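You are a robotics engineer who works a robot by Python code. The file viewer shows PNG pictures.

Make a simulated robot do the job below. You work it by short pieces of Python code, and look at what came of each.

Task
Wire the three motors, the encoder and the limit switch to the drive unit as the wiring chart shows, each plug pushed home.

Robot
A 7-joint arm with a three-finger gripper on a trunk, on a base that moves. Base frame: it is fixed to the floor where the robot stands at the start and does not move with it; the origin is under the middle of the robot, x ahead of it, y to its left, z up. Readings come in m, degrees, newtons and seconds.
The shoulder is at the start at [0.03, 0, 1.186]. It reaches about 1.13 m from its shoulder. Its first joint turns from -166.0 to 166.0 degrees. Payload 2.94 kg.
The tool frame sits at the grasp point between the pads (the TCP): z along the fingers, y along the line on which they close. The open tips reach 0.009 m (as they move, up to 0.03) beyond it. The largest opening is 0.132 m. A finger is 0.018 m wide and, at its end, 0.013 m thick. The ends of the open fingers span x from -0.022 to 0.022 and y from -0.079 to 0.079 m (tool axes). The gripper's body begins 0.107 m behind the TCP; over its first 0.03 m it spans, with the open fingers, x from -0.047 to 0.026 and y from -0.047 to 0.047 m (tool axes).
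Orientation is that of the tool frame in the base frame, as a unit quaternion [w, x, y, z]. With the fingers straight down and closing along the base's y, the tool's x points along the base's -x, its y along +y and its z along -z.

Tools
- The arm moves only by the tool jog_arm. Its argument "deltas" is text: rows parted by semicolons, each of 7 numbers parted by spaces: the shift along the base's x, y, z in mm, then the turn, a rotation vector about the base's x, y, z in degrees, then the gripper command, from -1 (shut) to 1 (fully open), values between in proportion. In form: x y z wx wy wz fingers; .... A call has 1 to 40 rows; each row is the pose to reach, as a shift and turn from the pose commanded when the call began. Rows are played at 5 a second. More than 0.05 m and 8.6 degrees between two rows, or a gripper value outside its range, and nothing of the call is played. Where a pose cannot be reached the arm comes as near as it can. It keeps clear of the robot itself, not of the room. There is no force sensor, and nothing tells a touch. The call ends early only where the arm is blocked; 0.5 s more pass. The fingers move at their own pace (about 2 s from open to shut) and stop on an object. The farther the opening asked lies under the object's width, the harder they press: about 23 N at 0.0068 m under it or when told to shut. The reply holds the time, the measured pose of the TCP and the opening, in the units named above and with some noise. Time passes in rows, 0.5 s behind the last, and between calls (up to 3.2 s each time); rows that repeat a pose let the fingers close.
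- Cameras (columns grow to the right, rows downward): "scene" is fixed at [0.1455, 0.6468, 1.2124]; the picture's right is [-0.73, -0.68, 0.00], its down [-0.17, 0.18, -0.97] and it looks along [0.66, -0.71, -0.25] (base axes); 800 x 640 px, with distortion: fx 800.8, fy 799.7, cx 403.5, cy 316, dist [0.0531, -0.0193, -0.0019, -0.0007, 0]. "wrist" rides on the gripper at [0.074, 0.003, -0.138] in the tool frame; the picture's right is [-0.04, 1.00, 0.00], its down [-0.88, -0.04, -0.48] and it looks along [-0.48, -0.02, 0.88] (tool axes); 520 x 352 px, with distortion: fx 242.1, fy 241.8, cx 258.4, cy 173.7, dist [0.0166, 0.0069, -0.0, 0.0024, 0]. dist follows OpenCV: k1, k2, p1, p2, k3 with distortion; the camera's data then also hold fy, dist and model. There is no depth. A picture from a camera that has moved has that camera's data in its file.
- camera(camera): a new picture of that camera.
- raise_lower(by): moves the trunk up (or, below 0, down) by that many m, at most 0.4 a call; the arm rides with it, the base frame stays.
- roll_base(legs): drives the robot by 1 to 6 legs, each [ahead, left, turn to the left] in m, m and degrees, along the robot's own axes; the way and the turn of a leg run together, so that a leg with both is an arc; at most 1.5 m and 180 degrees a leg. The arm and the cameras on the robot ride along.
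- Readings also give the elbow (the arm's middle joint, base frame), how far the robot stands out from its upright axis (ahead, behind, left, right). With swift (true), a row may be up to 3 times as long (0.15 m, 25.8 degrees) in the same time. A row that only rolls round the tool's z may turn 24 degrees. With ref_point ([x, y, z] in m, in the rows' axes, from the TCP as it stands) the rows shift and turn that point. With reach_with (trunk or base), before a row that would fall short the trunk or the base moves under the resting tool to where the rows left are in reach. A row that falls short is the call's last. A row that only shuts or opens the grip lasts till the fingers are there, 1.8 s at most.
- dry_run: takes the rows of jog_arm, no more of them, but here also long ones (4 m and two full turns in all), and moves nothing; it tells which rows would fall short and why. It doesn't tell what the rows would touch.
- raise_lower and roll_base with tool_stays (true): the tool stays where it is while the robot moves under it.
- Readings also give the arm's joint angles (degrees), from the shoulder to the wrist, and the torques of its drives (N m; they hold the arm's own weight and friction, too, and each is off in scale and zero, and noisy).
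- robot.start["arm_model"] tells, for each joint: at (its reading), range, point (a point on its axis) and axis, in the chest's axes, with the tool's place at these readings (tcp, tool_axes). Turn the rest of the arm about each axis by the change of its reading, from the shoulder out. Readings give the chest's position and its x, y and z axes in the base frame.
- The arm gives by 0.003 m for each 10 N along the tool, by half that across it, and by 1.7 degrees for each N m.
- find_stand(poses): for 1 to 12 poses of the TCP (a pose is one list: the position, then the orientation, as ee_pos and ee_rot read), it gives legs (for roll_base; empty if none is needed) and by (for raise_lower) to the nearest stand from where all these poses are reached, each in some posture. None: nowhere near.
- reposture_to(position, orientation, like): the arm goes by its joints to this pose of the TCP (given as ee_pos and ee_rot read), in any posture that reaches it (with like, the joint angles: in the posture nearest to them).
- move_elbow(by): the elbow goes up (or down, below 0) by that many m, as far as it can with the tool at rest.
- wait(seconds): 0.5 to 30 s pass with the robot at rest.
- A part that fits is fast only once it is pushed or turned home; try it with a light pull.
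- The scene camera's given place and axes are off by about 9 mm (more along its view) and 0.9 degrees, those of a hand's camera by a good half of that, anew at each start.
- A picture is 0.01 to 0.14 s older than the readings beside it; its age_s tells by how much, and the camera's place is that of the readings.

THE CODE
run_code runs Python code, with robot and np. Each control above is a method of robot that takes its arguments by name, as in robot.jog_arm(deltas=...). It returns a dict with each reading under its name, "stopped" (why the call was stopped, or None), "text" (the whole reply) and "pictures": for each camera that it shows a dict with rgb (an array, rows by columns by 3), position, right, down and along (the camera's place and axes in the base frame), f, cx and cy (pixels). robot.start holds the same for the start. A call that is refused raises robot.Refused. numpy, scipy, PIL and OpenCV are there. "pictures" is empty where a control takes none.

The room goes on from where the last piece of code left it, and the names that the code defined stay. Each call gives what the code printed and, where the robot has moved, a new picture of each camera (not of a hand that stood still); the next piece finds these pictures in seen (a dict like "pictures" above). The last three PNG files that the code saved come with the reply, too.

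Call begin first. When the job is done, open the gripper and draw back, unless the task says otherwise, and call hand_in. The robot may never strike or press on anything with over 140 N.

Request:
begin()

```text
The code runs in /workdir/runs/start0.
time_s: 0.0
ee_pos: [0.4782, -0.1411, 1.1324]
ee_rot: [-0.001, -0.001, 1.0, 0.0]
gripper_width: 0.132
joint angles: [17.6, -2.3, 21.6, 105.9, 0.0, 54.6, -17.6]
joint torques: [0.16, -17.2, -20.64, -12.59, 0.1, -0.03, 0.21]
elbow: [0.1292, -0.0302, 1.6054]
trunk travel left (down, up): [-0.25, 0.29]
robot x, y, heading: [-0.003, -0.0037, 0.1]
stands out: [0.538, 0.27, 0.274, 0.27]
chest position: [0.0034, 0.0002, 1.1856]
chest axes: [[1.0, 0.0, -0.0033], [0.0, 1.0, -0.0001], [0.0033, 0.0001, 1.0]]
at 0 s; pictures: scene, wrist
```

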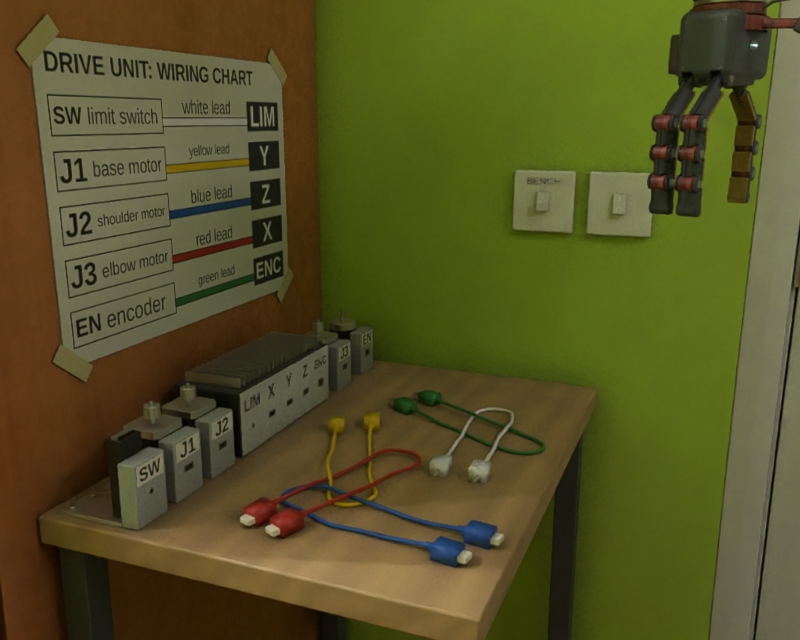

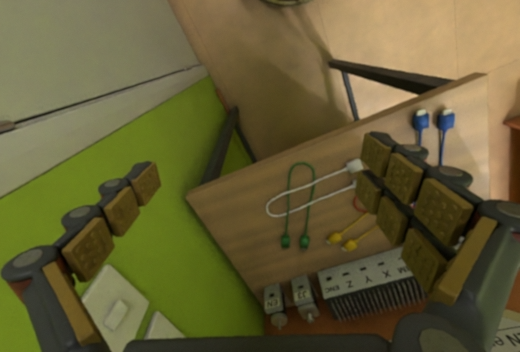

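```python
import pprint
s=robot.start
for k,v in s.items():
    if k!='pictures': print(k, v if k!='text' else '')
for c,p in s['pictures'].items():
    print(c,{k:(v if k!='rgb' else v.shape) for k,v in p.items()})
from PIL import Image
im=Image.fromarray(s['pictures']['scene']['rgb'])
im.crop((30,280,430,560)).resize((1600,1120),Image.LANCZOS).save('a.png')
im.crop((200,360,600,600)).resize((1600,960),Image.LANCZOS).save('b.png')
```

```text
stopped None
text 
time_s 0.0
ee_pos [0.4782, -0.1411, 1.1324]
ee_rot [-0.001, -0.001, 1.0, 0.0]
gripper_width 0.132
joint angles [17.6, -2.3, 21.6, 105.9, 0.0, 54.6, -17.6]
joint torques [0.16, -17.2, -20.64, -12.59, 0.1, -0.03, 0.21]
elbow [0.1292, -0.0302, 1.6054]
trunk travel left (down, up) [-0.25, 0.29]
robot x, y, heading [-0.003, -0.0037, 0.1]
stands out [0.538, 0.27, 0.274, 0.27]
chest position [0.0034, 0.0002, 1.1856]
chest axes [[1.0, 0.0, -0.0033], [0.0, 1.0, -0.0001], [0.0033, 0.0001, 1.0]]
arm_model {'at': [17.62, -2.29, 21.62, 105.91, 0.05, 54.63, -17.64], 'range': [[-164.0, 164.0], [-84.0, 118.0], [-26.0, 95.0], [2.0, 147.0], [-164.0, 164.0], [-115.0, 115.0], [-172.0, 172.0]], 'point': [[0.0267, -0.0001, -0.1768], [0.0261, -0.0001, 0.0012], [0.0168, 0.0026, 0.2246], [0.1241, -0.0317, 0.4221], [0.25, -0.0716, 0.3802], [0.469, -0.141, 0.219], [0.4694, -0.1409, 0.149]], 'axis': [[0.0033, 0.0001, -1.0], [0.3027, 0.9531, 0.0011], [0.3027, 0.9531, 0.0011], [0.3027, 0.9531, 0.0011], [0.7802, -0.2471, -0.5746], [0.3031, 0.953, 0.0017], [0.0055, 0.0, -1.0]], 'slides': [False, False, False, False, False, False, False], 'tcp': [0.4704, -0.1409, -0.049], 'tool_axes': [[-1.0, 0.0, -0.0055], [0.0, 1.0, 0.0], [0.0055, 0.0, -1.0]]}
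scene {'position': array([0.1455, 0.6468, 1.2124]), 'right': array([-0.7348, -0.6783,  0.    ]), 'down': array([-0.1672,  0.1811, -0.9691]), 'along': array([ 0.6574, -0.7121, -0.2465]), 'f': 800.8, 'cx': 403.5, 'cy': 316.0, 'fy': 799.7, 'dist': array([ 0.0531, -0.0193, -0.0019, -0.0007,  0.    ]), 'model': 'radial', 'age_s': 0.069, 'rgb': (640, 800, 3)}
wrist {'position': array([ 0.4024, -0.1371,  1.27  ]), 'right': array([0.0422, 0.9991, 0.001 ]), 'down': array([ 0.8799, -0.0377,  0.4737]), 'along': array([ 0.4733, -0.0191, -0.8806]), 'f': 242.1, 'cx': 258.4, 'cy': 173.7, 'fy': 241.8, 'dist': array([ 0.0166,  0.0069, -0.    ,  0.0024,  0.    ]), 'model': 'radial', 'age_s': 0.069, 'rgb': (352, 520, 3)}
at 0 s; pictures: a.png, b.png
```

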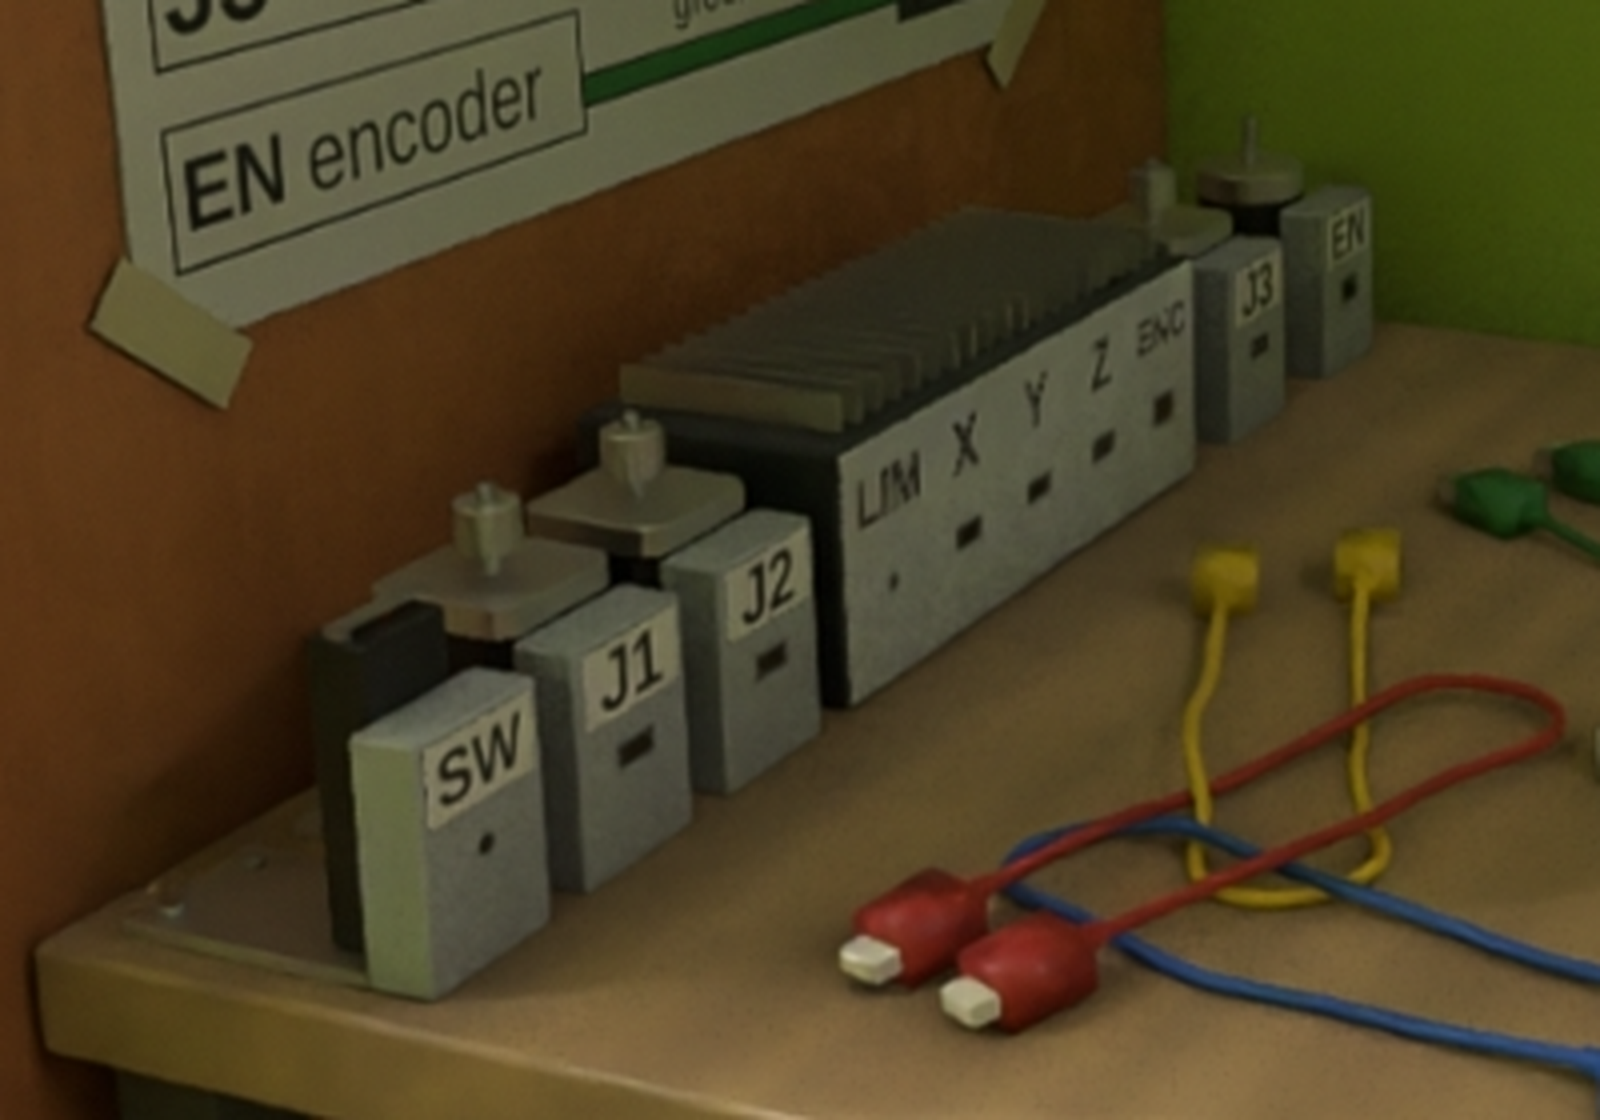

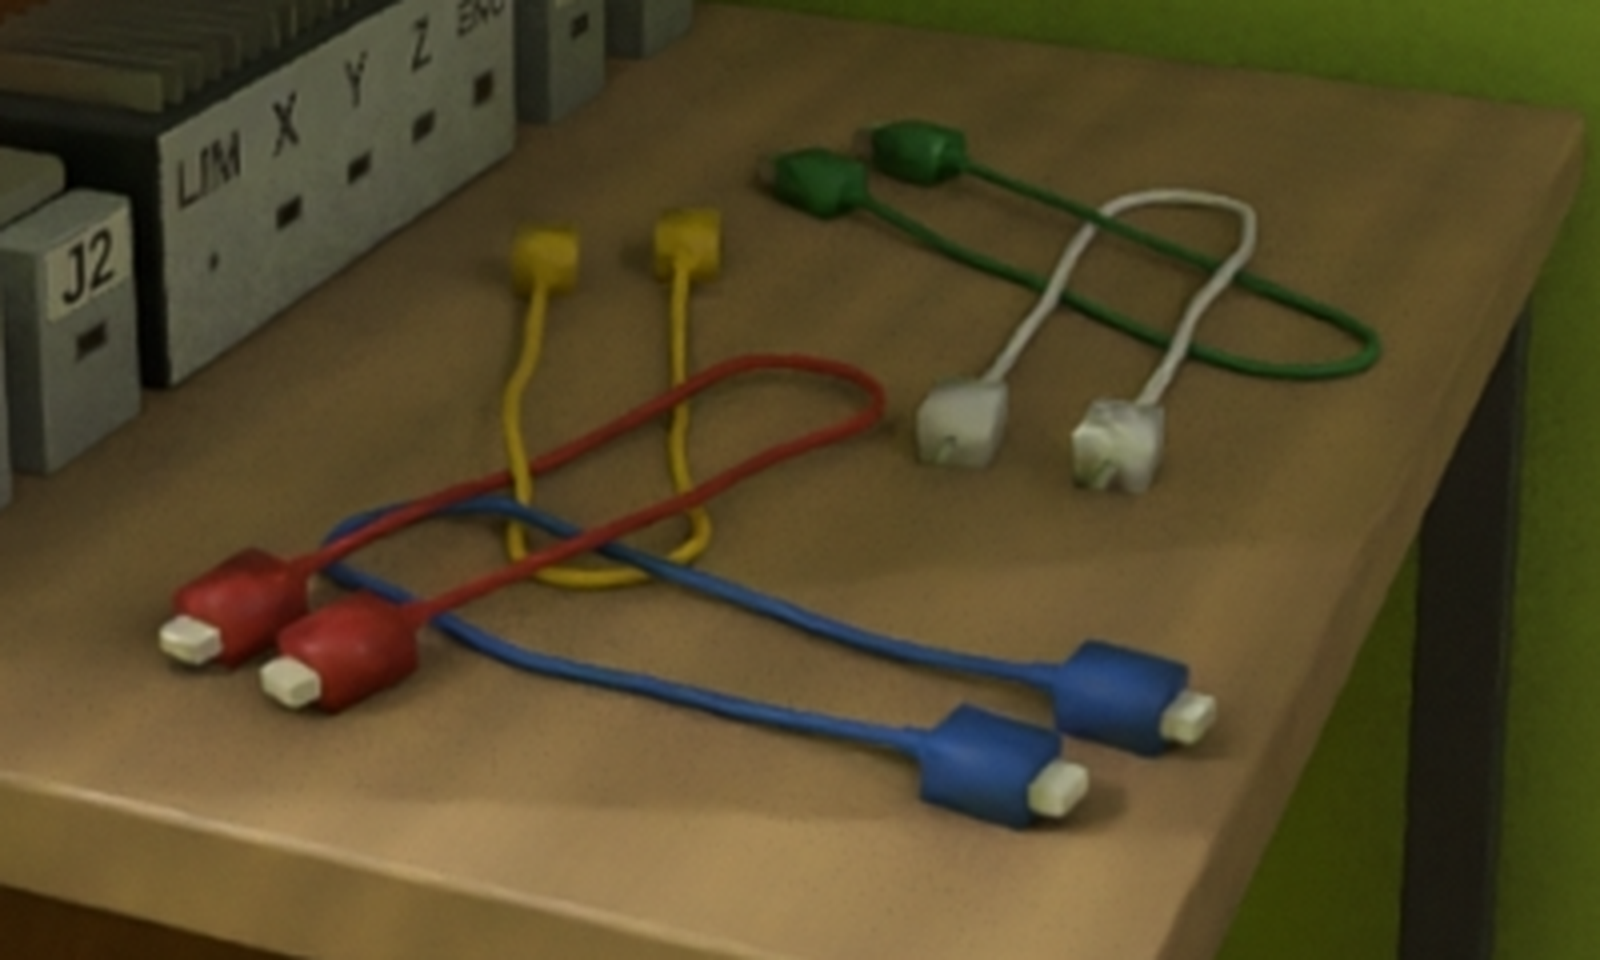

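```python
import cv2, pickle
from scipy.spatial.transform import Rotation as Rot
from scipy.optimize import least_squares
def Kof(p): return np.array([[p['f'],0,p['cx']],[0,p['fy'],p['cy']],[0,0,1.]])
def Rof(p):
    M=np.array([p['right'],p['down'],p['along']]).T
    U,_,Vt=np.linalg.svd(M); return U@Vt
def ray(p,uv):
    n=cv2.undistortPoints(np.array([[uv]],float),Kof(p),np.array(p['dist'],float))[0,0]
    d=Rof(p)@np.array([n[0],n[1],1.]); return np.array(p['position'],float),d/np.linalg.norm(d)
def proj(p,X):
    X=np.atleast_2d(np.array(X,float)); Xc=(X-p['position'])@Rof(p)
    uv,_=cv2.projectPoints(Xc,np.zeros(3),np.zeros(3),Kof(p),np.array(p['dist'],float)); return uv[:,0]
def tri(obs):
    A=np.zeros((3,3));b=np.zeros(3)
    for p,uv in obs:
        o,d=ray(p,uv);M=np.eye(3)-np.outer(d,d);A+=M;b+=M@o
    X=np.linalg.solve(A,b); return X,[np.round(proj(p,X)[0]-uv,1) for p,uv in obs]
def onz(p,uv,z):
    o,d=ray(p,uv); return o+d*(z-o[2])/d[2]
def onplane(p,uv,P0,n):
    o,d=ray(p,uv); return o+d*((np.array(P0)-o)@n)/(d@n)
np.set_printoptions(precision=4,suppress=True,linewidth=150)
S0=s['pictures']['scene'];W0=s['pictures']['wrist']
for n,a,b in [('corner',(597,390),(187,193)),('green1',(430,397),(286,242)),('green2',(405,405),(304,242)),('yel1',(372,421),(335,238)),('yel2',(336,425),(351,245)),('blue1',(480,533),(422,121)),('blue2',(447,551),(446,121)),('corner2',(479,627),(486,73))]:
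    print(n,tri([(S0,a),(W0,b)]))
Image.fromarray(W0['rgb']).resize((1560,1056),Image.LANCZOS).save('a.png')
```

```text
corner (array([ 0.6631, -0.2978,  0.8448]), [array([-4.1, -2.4]), array([-1. , -2.9])])
green1 (array([ 0.7897, -0.0938,  0.8605]), [array([-4.1, -4.6]), array([-1.1, -3.5])])
green2 (array([ 0.7949, -0.053 ,  0.8585]), [array([-3.5, -4. ]), array([-1., -3.])])
yel1 (array([0.7856, 0.0149, 0.8591]), [array([-3.4, -4. ]), array([-1.1, -2.8])])
yel2 (array([0.8077, 0.0526, 0.8593]), [array([-3.3, -4.2]), array([-1.2, -2.8])])
blue1 (array([0.53  , 0.1362, 0.8564]), [array([-3.7, -2.7]), array([-0.8, -2.1])])
blue2 (array([0.5329, 0.1771, 0.8552]), [array([-3.3, -2.5]), array([-0.7, -1.9])])
corner2 (array([0.462 , 0.2245, 0.8409]), [array([-3.3, -2.1]), array([-0.5, -1.7])])
at 0 s; pictures: a.png
```

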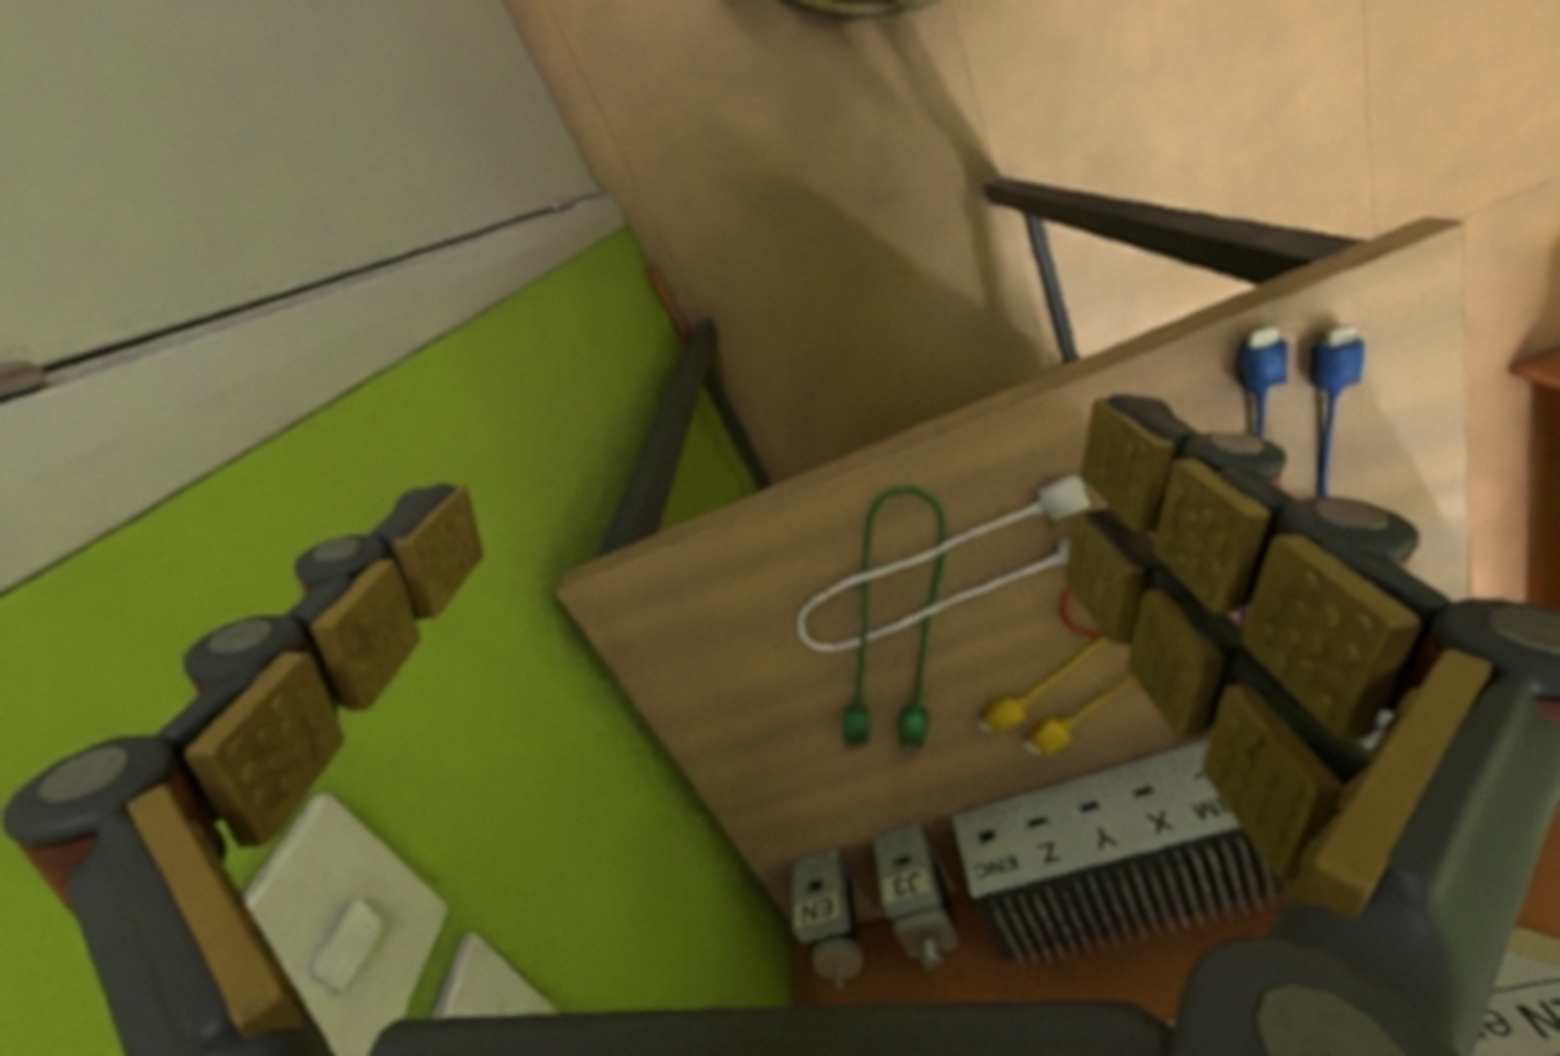

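```python
for n,a,b in [('EN',(367,352),(271.5,295)),('J3',(345,366.5),(300.7,286.5)),('ENC',(321,382),(329,278.5)),('Z',(306,391.5),(345.7,274)),('Y',(290,402),(363,268.5)),('X',(272,413),(381,263.5))]:
    X,e=tri([(S0,a),(W0,b)]);print(n,X,e)
th=np.radians(21);U=np.array([np.cos(th),np.sin(th),0]);V=np.array([-np.sin(th),np.cos(th),0]);Z=np.array([0,0,1.])
def q2R(q): return Rot.from_quat([q[1],q[2],q[3],q[0]]).as_matrix()
def R2q(R):
    q=Rot.from_matrix(R).as_quat(); return [q[3],q[0],q[1],q[2]]
def toolR(yaw,pitch,flip=False):
    # yaw: heading of the plug axis; pitch: fingers lean forward from straight down; flip: camera on the forward side
    a=np.radians(yaw);p=np.radians(pitch)
    u=np.array([np.cos(a),np.sin(a),0]);v=np.array([-np.sin(a),np.cos(a),0])
    z=u*np.sin(p)-Z*np.cos(p); y=-v if flip else v
    return np.array([np.cross(y,z),y,z]).T
class C: pass
cmd=C(); cmd.p=np.array(s['ee_pos']); cmd.R=toolR(0,0); cmd.g=1.0
last=s
def g_of(w): return float(np.clip(w/0.132*2-1,-1,1))
def rows_for(way,step=0.03,astep=6.,g=None):
    rows=[];p0,R0=cmd.p,cmd.R;pc,Rc=p0,R0;gc=cmd.g if g is None else g
    for w in way:
        p,R=np.array(w[0],float),w[1]
        if len(w)>2 and w[2] is not None: gc=w[2]
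        st=w[3] if len(w)>3 else step
        rv=Rot.from_matrix(R@Rc.T).as_rotvec()
        n=max(1,int(np.ceil(max(np.linalg.norm(p-pc)/st,np.degrees(np.linalg.norm(rv))/astep)-1e-6)))
        for i in range(1,n+1):
            rows.append((pc+(p-pc)*i/n,Rot.from_rotvec(rv*i/n).as_matrix()@Rc,gc))
        pc,Rc=p,R
    return rows
def fmt(rows):
    out=[]
    for p,R,g in rows:
        d=(p-cmd.p)*1000;w=np.degrees(Rot.from_matrix(R@cmd.R.T).as_rotvec())
        out.append(' '.join('%.3f'%x for x in list(d)+list(w)+[g]))
    return '; '.join(out)
def dry(way):
    rows=rows_for(way,step=0.1,astep=20); return robot.dry_run(deltas=fmt(rows))['text']
print(dry([(np.array([0.60,0.0,1.05]),toolR(21,0))]))
print(robot.camera(camera='wrist').keys())
```

```text
EN [ 0.9397 -0.1297  0.8829] [array([-2.9, -4.2]), array([-0.8, -3.3])]
J3 [ 0.9113 -0.0599  0.8833] [array([-2.9, -4.2]), array([-1. , -3.1])]
ENC [0.8871 0.0046 0.8827] [array([-2.9, -4.2]), array([-1.1, -3. ])]
Z [0.8734 0.0413 0.8826] [array([-2.9, -4.3]), array([-1.2, -2.9])]
Y [0.8584 0.0784 0.8821] [array([-2.7, -3.9]), array([-1.1, -2.6])]
X [0.8445 0.1158 0.882 ] [array([-2.5, -3.6]), array([-1.1, -2.3])]
every row is in reach
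dict_keys(['stopped', 'text', 'taken', 'pictures'])
at 0 s; pictures: scene, wrist
```

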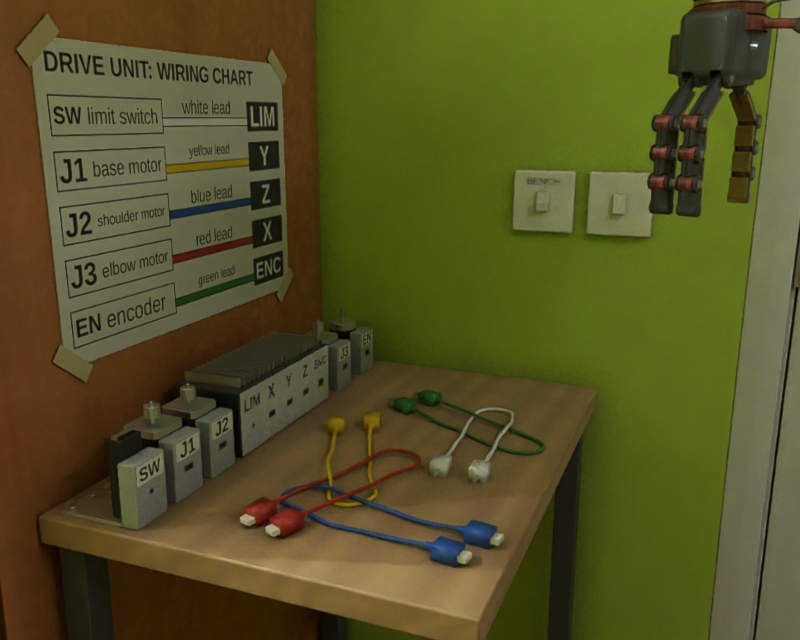

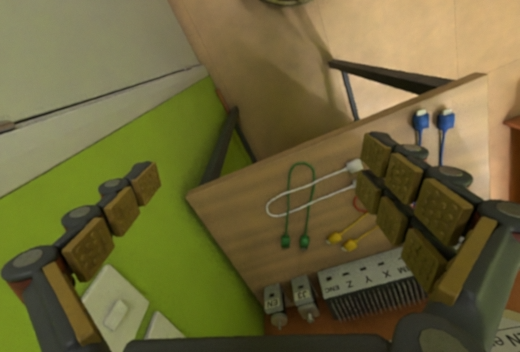

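```python
r=robot.roll_base(legs=[[0.205,-0.06,0],[0,0,21]])
print(r['text'])
```

```text
time_s: 3.2
ee_pos: [0.7017, -0.0175, 1.1318]
ee_rot: [-0.002, -0.183, 0.983, -0.002]
gripper_width: 0.132
joint angles: [17.5, -2.2, 21.6, 105.9, -0.2, 54.7, -17.4]
joint torques: [1.08, -16.99, -20.79, -12.58, 0.18, -0.14, 0.13]
elbow: [0.3385, -0.0413, 1.6045]
trunk travel left (down, up): [-0.25, 0.29]
robot x, y, heading: [0.2051, -0.0606, 21.2]
stands out: [0.539, 0.3, 0.275, 0.27]
chest position: [0.2091, -0.0569, 1.1858]
chest axes: [[0.9331, 0.3596, -0.0034], [-0.3596, 0.9331, -0.0006], [0.0029, 0.0018, 1.0]]
at 3 s; pictures: scene, wrist
```

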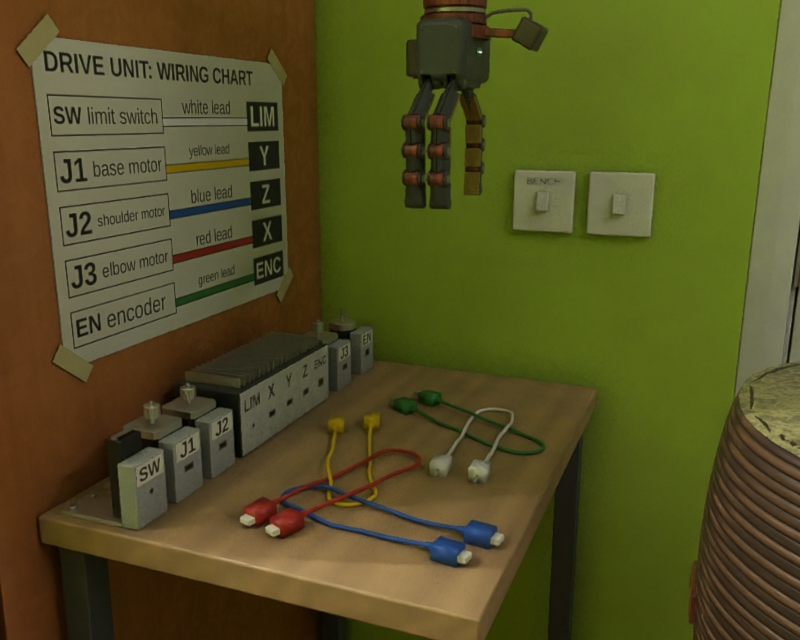

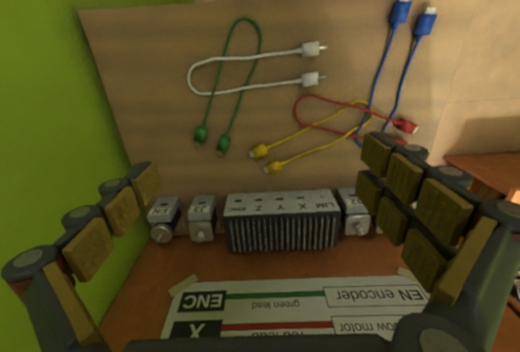

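```python
import time
rs=[robot.wait(seconds=0.5) for _ in range(8)]
P=np.array([x['ee_pos'] for x in rs]);Q=np.array([x['ee_rot'] for x in rs])
print(P.mean(0),P.std(0),Q.mean(0),Q.std(0))
t0=time.time()
ps=[robot.camera(camera='wrist')['pictures']['wrist'] for _ in range(6)]
print(time.time()-t0)
print(np.array([p['position'] for p in ps]),np.array([p['along'] for p in ps]))
I=np.array([p['rgb'] for p in ps],float);print(I.std(0).mean())
cmd.p=P.mean(0);cmd.R=q2R(Q.mean(0))
print(cmd.R)
```

```text
[ 0.7031 -0.0185  1.1329] [0. 0. 0.] [-0.001  -0.1821  0.983  -0.0009] [0.     0.0003 0.     0.0003]
10.590261459350586
[[ 0.6318 -0.0427  1.2704]
 [ 0.6318 -0.0427  1.2704]
 [ 0.6318 -0.0427  1.2704]
 [ 0.6318 -0.0427  1.2704]
 [ 0.6318 -0.0427  1.2704]
 [ 0.6318 -0.0427  1.2704]] [[ 0.4498  0.1508 -0.8803]
 [ 0.4498  0.1508 -0.8803]
 [ 0.4498  0.1508 -0.8803]
 [ 0.4498  0.1508 -0.8803]
 [ 0.4498  0.1508 -0.8803]
 [ 0.4498  0.1508 -0.8803]]
2.7738234039178327
[[-0.9336 -0.3583 -0.0016]
 [-0.3582  0.9336 -0.0021]
 [ 0.0023 -0.0014 -1.    ]]
at 7 s; pictures: scene, wrist
```

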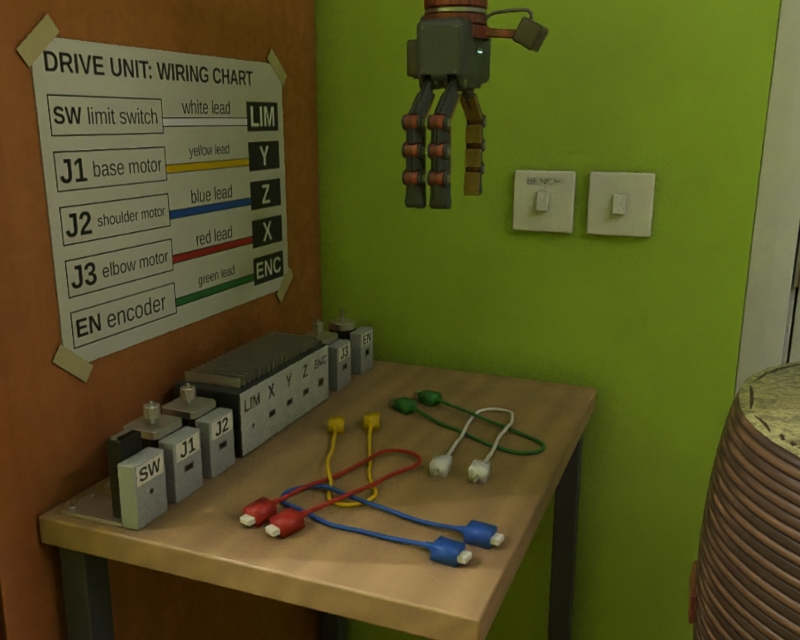

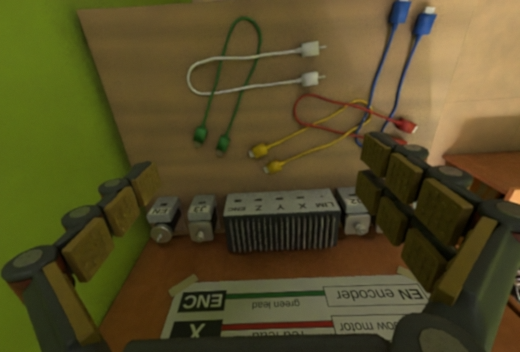

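```python
TM=np.array([U,V,Z]).T   # table frame -> base
def Wp(u,v,z): return TM@np.array([u,v,z],float)
def Tp(X): return np.array(X)@TM
def TR(yaw=0,pitch=0,flip=False): return toolR(21+yaw,pitch,flip)
def meas(r): return np.array(r['ee_pos']),q2R(r['ee_rot'])
def show(r,tag=''):
    p,R=meas(r)
    print(tag,'t',r['time_s'],'T',Tp(p).round(4),'err mm',(Tp(p-cmd.p)*1000).round(1),'rot err',Tp(np.degrees(Rot.from_matrix(R@cmd.R.T).as_rotvec())).round(2),'w',r['gripper_width'],'q',r['joint angles'],'stop',r['stopped'])
def play(rows,**kw):
    global last
    r=None
    while rows:
        part,rows=rows[:40],rows[40:]
        r=robot.jog_arm(deltas=fmt(part),**kw); last=r
        cmd.p,cmd.R,cmd.g=part[-1]
        if r['stopped']:
            print('STOPPED',r['text']); break
    return r
def go(way,step=0.03,astep=6.,hold=0,quiet=False,**kw):
    rows=rows_for(way,step,astep); rows+= [rows[-1]]*hold
    r=play(rows,**kw)
    if not quiet: show(r)
    return r
def grip(w,n=2):
    g=g_of(w); r=play([(cmd.p,cmd.R,g)]*n); show(r,'grip'); return r
views=[]
def snap(cam='wrist',n=1,settle=True):
    global last
    if settle: last=robot.wait(seconds=0.5)
    ps=[robot.camera(camera=cam)['pictures'][cam] for _ in range(n)]
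    p=dict(ps[-1]); p['rgb']=np.mean([x['rgb'] for x in ps],0).round().astype(np.uint8)
    p['ee']=meas(last);p['cam']=cam;p['w']=last['gripper_width'];p['q']=last['joint angles'];p['id']=len(views)
    views.append(p); return p
def zoom(p,box=None,k=3,name='a.png',gain=1.0,marks=None,rot=False,grid=0):
    a=p['rgb'] if isinstance(p,dict) else p
    if box is None: box=(0,0,a.shape[1],a.shape[0])
    x0,y0,x1,y1=[int(round(b)) for b in box]
    im=Image.fromarray(a).crop((x0,y0,x1,y1)).resize(((x1-x0)*k,(y1-y0)*k),Image.BICUBIC)
    b=np.clip(np.array(im).astype(float)*gain,0,255).astype(np.uint8).copy()
    f=lambda x,y:(int(round((x-x0+0.5)*k-0.5)),int(round((y-y0+0.5)*k-0.5)))
    if grid:
        for x in range((x0//grid+1)*grid,x1,grid):
            X=f(x,0)[0];cv2.line(b,(X,0),(X,8),(255,255,0),1);cv2.putText(b,str(x),(X-12,20),0,0.4,(255,255,0),1)
        for y in range((y0//grid+1)*grid,y1,grid):
            Y=f(0,y)[1];cv2.line(b,(0,Y),(8,Y),(255,255,0),1);cv2.putText(b,str(y),(10,Y+4),0,0.4,(255,255,0),1)
    if marks is not None:
        for m in marks: cv2.drawMarker(b,f(*m),(255,0,255),cv2.MARKER_CROSS,9,1)
    if name: Image.fromarray(b).save(name)
    return b
r=go([(Wp(0.68,-0.15,0.98),TR())],hold=2);print(r['text'])
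p=snap(n=2);zoom(p,name='a.png',gain=1.3)
r=go([(Wp(0.68,-0.30,0.98),TR())],hold=2)
p=snap(n=2);zoom(p,name='b.png',gain=1.3)
r=go([(Wp(0.68,-0.05,0.98),TR())],hold=2)
p=snap(n=2);zoom(p,name='c.png',gain=1.3)
```

```text
t 10.0 T [ 0.6797 -0.1495  0.9812] err mm [-0.3  0.5  1.2] rot err [-0.   0.   0.2] w 0.132 q [2.7, 6.8, 30.6, 106.2, 0.0, 36.2, -2.7] stop None
time_s: 10.0
ee_pos: [0.6881, 0.104, 0.9812]
ee_rot: [0.0, -0.184, 0.983, 0.0]
gripper_width: 0.132
joint angles: [2.7, 6.8, 30.6, 106.2, 0.0, 36.2, -2.7]
joint torques: [0.7, -19.93, -21.54, -10.11, 0.14, 0.02, 0.12]
elbow: [0.4196, 0.0151, 1.5629]
joints allow a turn about the tool's z of: [170.0, -170.0]
trunk travel left (down, up): [-0.25, 0.29]
robot x, y, heading: [0.2051, -0.0606, 21.1]
stands out: [0.562, 0.3, 0.276, 0.27]
chest position: [0.2104, -0.0567, 1.1854]
chest axes: [[0.9333, 0.3591, -0.0039], [-0.3591, 0.9333, -0.0008], [0.0034, 0.0021, 1.0]]
 t 13.0 T [ 0.6779 -0.2988  0.9803] err mm [-2.1  1.2  0.3] rot err [ 0.04  0.23 -0.02] w 0.132 q [19.9, 10.1, 29.9, 102.0, 0.0, 37.9, -19.9] stop None
 t 16.6 T [ 0.6784 -0.0505  0.9807] err mm [-1.6 -0.5  0.7] rot err [ 0.04  0.23 -0.02] w 0.132 q [-9.2, 7.2, 31.1, 105.0, 0.1, 36.5, 9.1] stop None
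at 17 s; pictures: scene, wrist, a.png, b.png, c.png
```

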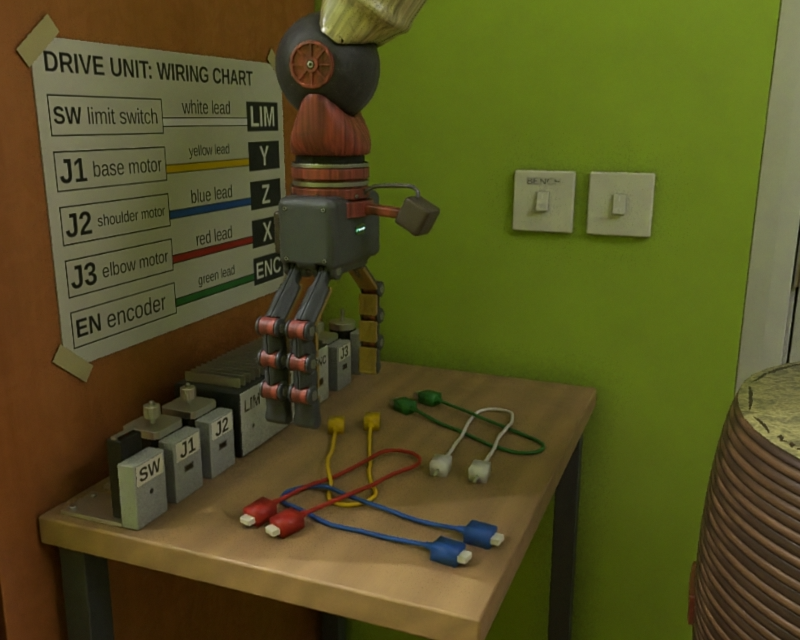

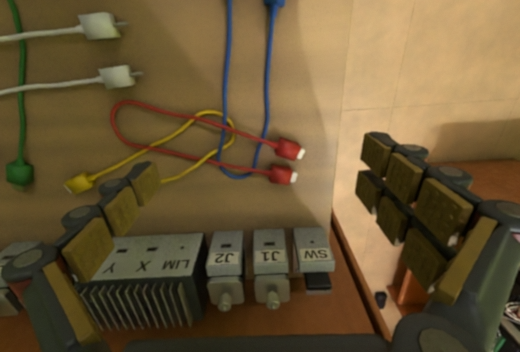

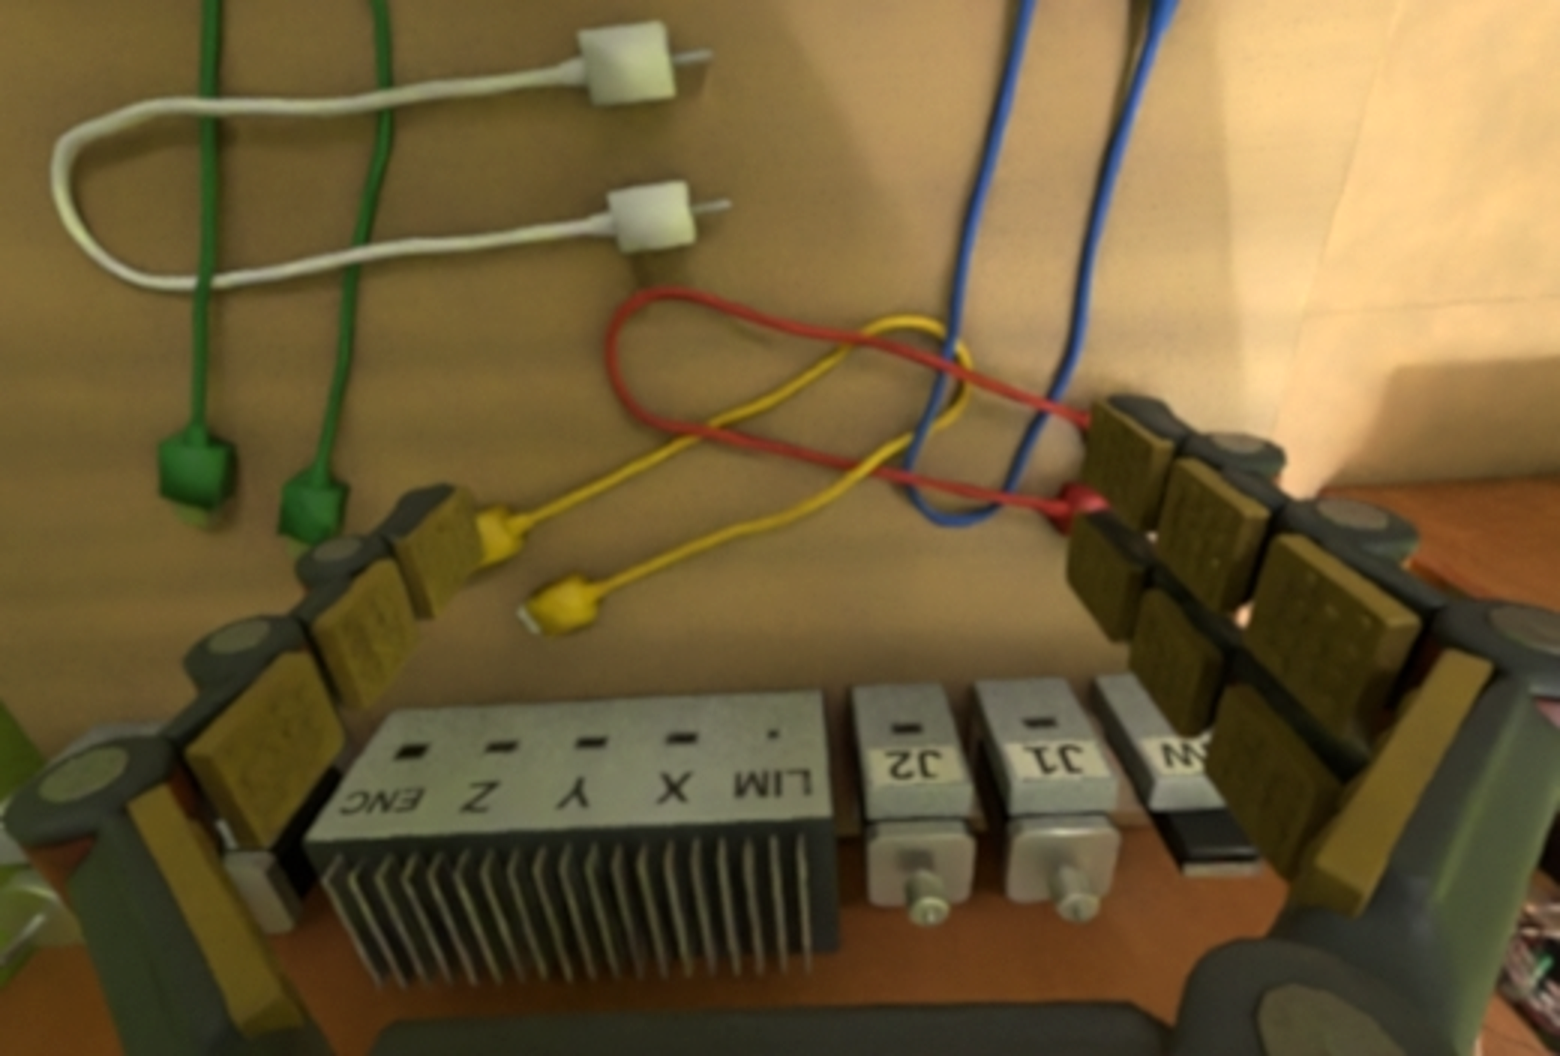

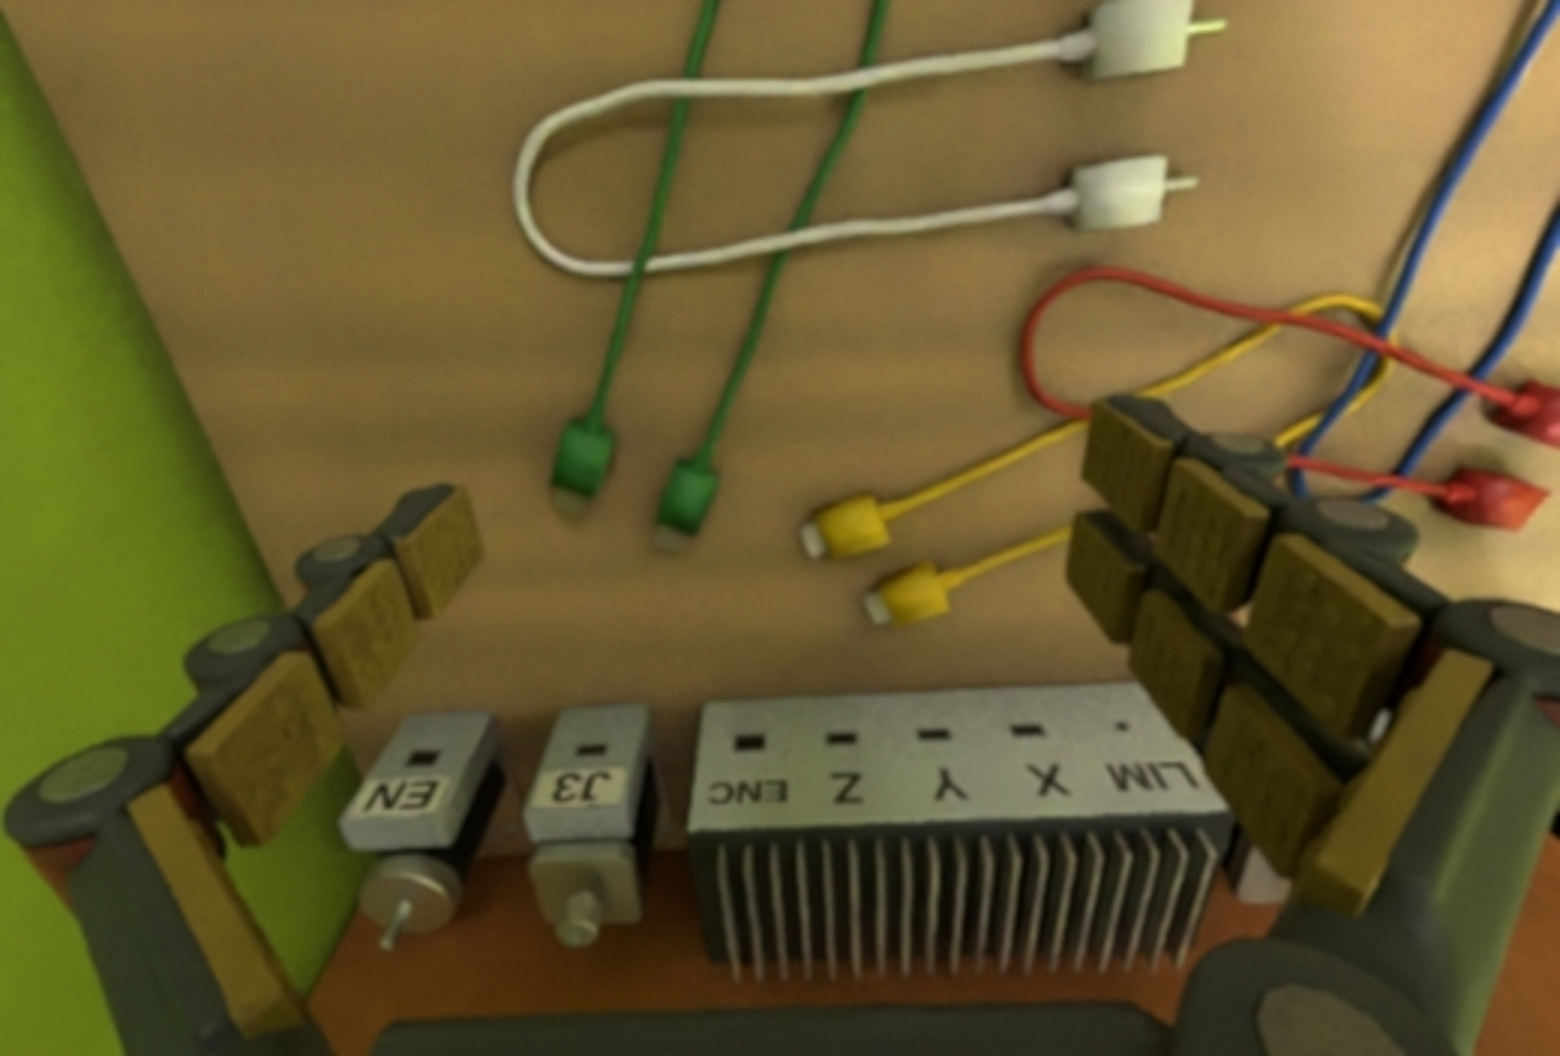

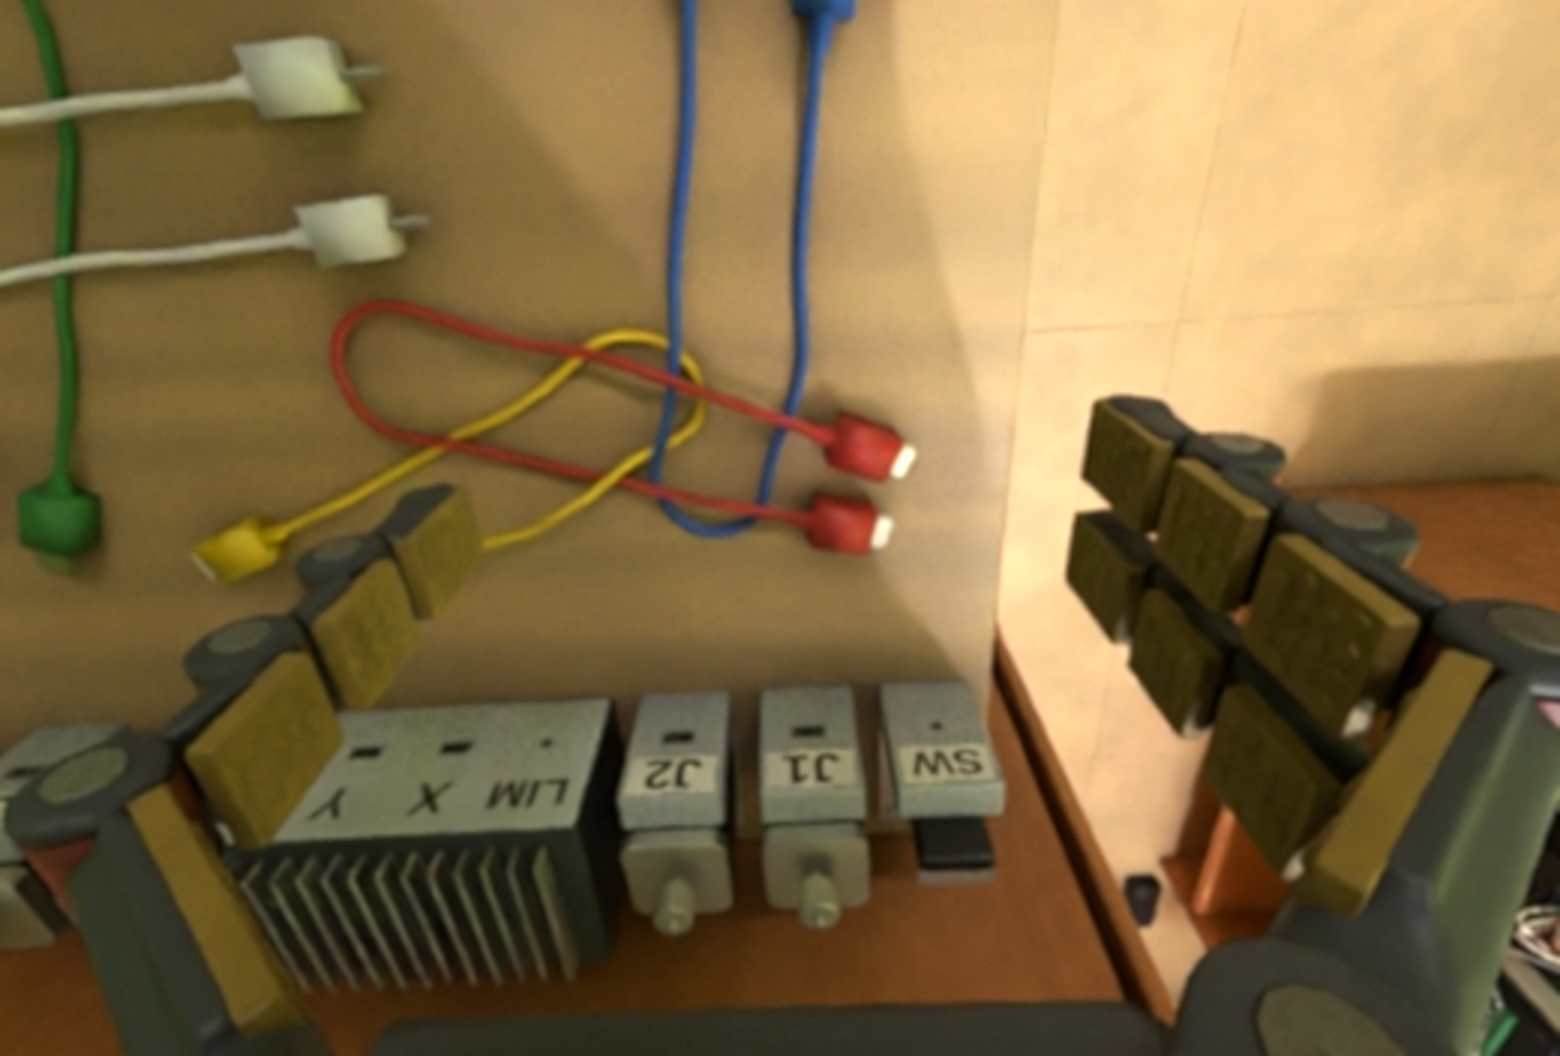

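```python
way=[(Wp(0.76,-0.05,0.93),TR(0,30))]
print(dry(way))
r=go(way,hold=2);p=snap(n=3);zoom(p,name='a.png',gain=1.3)
r=go([(Wp(0.78,-0.23,0.92),TR(0,35))],hold=2);p=snap(n=3);zoom(p,name='b.png',gain=1.3)
r=go([(Wp(0.78,-0.37,0.92),TR(0,35))],hold=2);p=snap(n=3);zoom(p,name='c.png',gain=1.3)
```

```text
every row is in reach
 t 18.7 T [ 0.7591 -0.0495  0.9302] err mm [-0.9  0.5  0.2] rot err [-0.1   0.31  0.08] w 0.132 q [-10.4, -12.1, 68.6, 89.6, -50.1, 6.8, 59.0] stop None
 t 22.0 T [ 0.7784 -0.2293  0.9224] err mm [-1.6  0.7  2.4] rot err [-0.1  -0.01 -0.01] w 0.132 q [13.6, -6.0, 64.6, 91.6, -58.3, -9.1, 46.8] stop None
 t 24.2 T [ 0.7784 -0.3697  0.9211] err mm [-1.6  0.3  1.1] rot err [ 0.11 -0.08  0.07] w 0.132 q [30.0, 10.8, 45.9, 95.2, -78.6, -17.1, 52.9] stop None
at 25 s; pictures: scene, wrist, a.png, b.png, c.png
```

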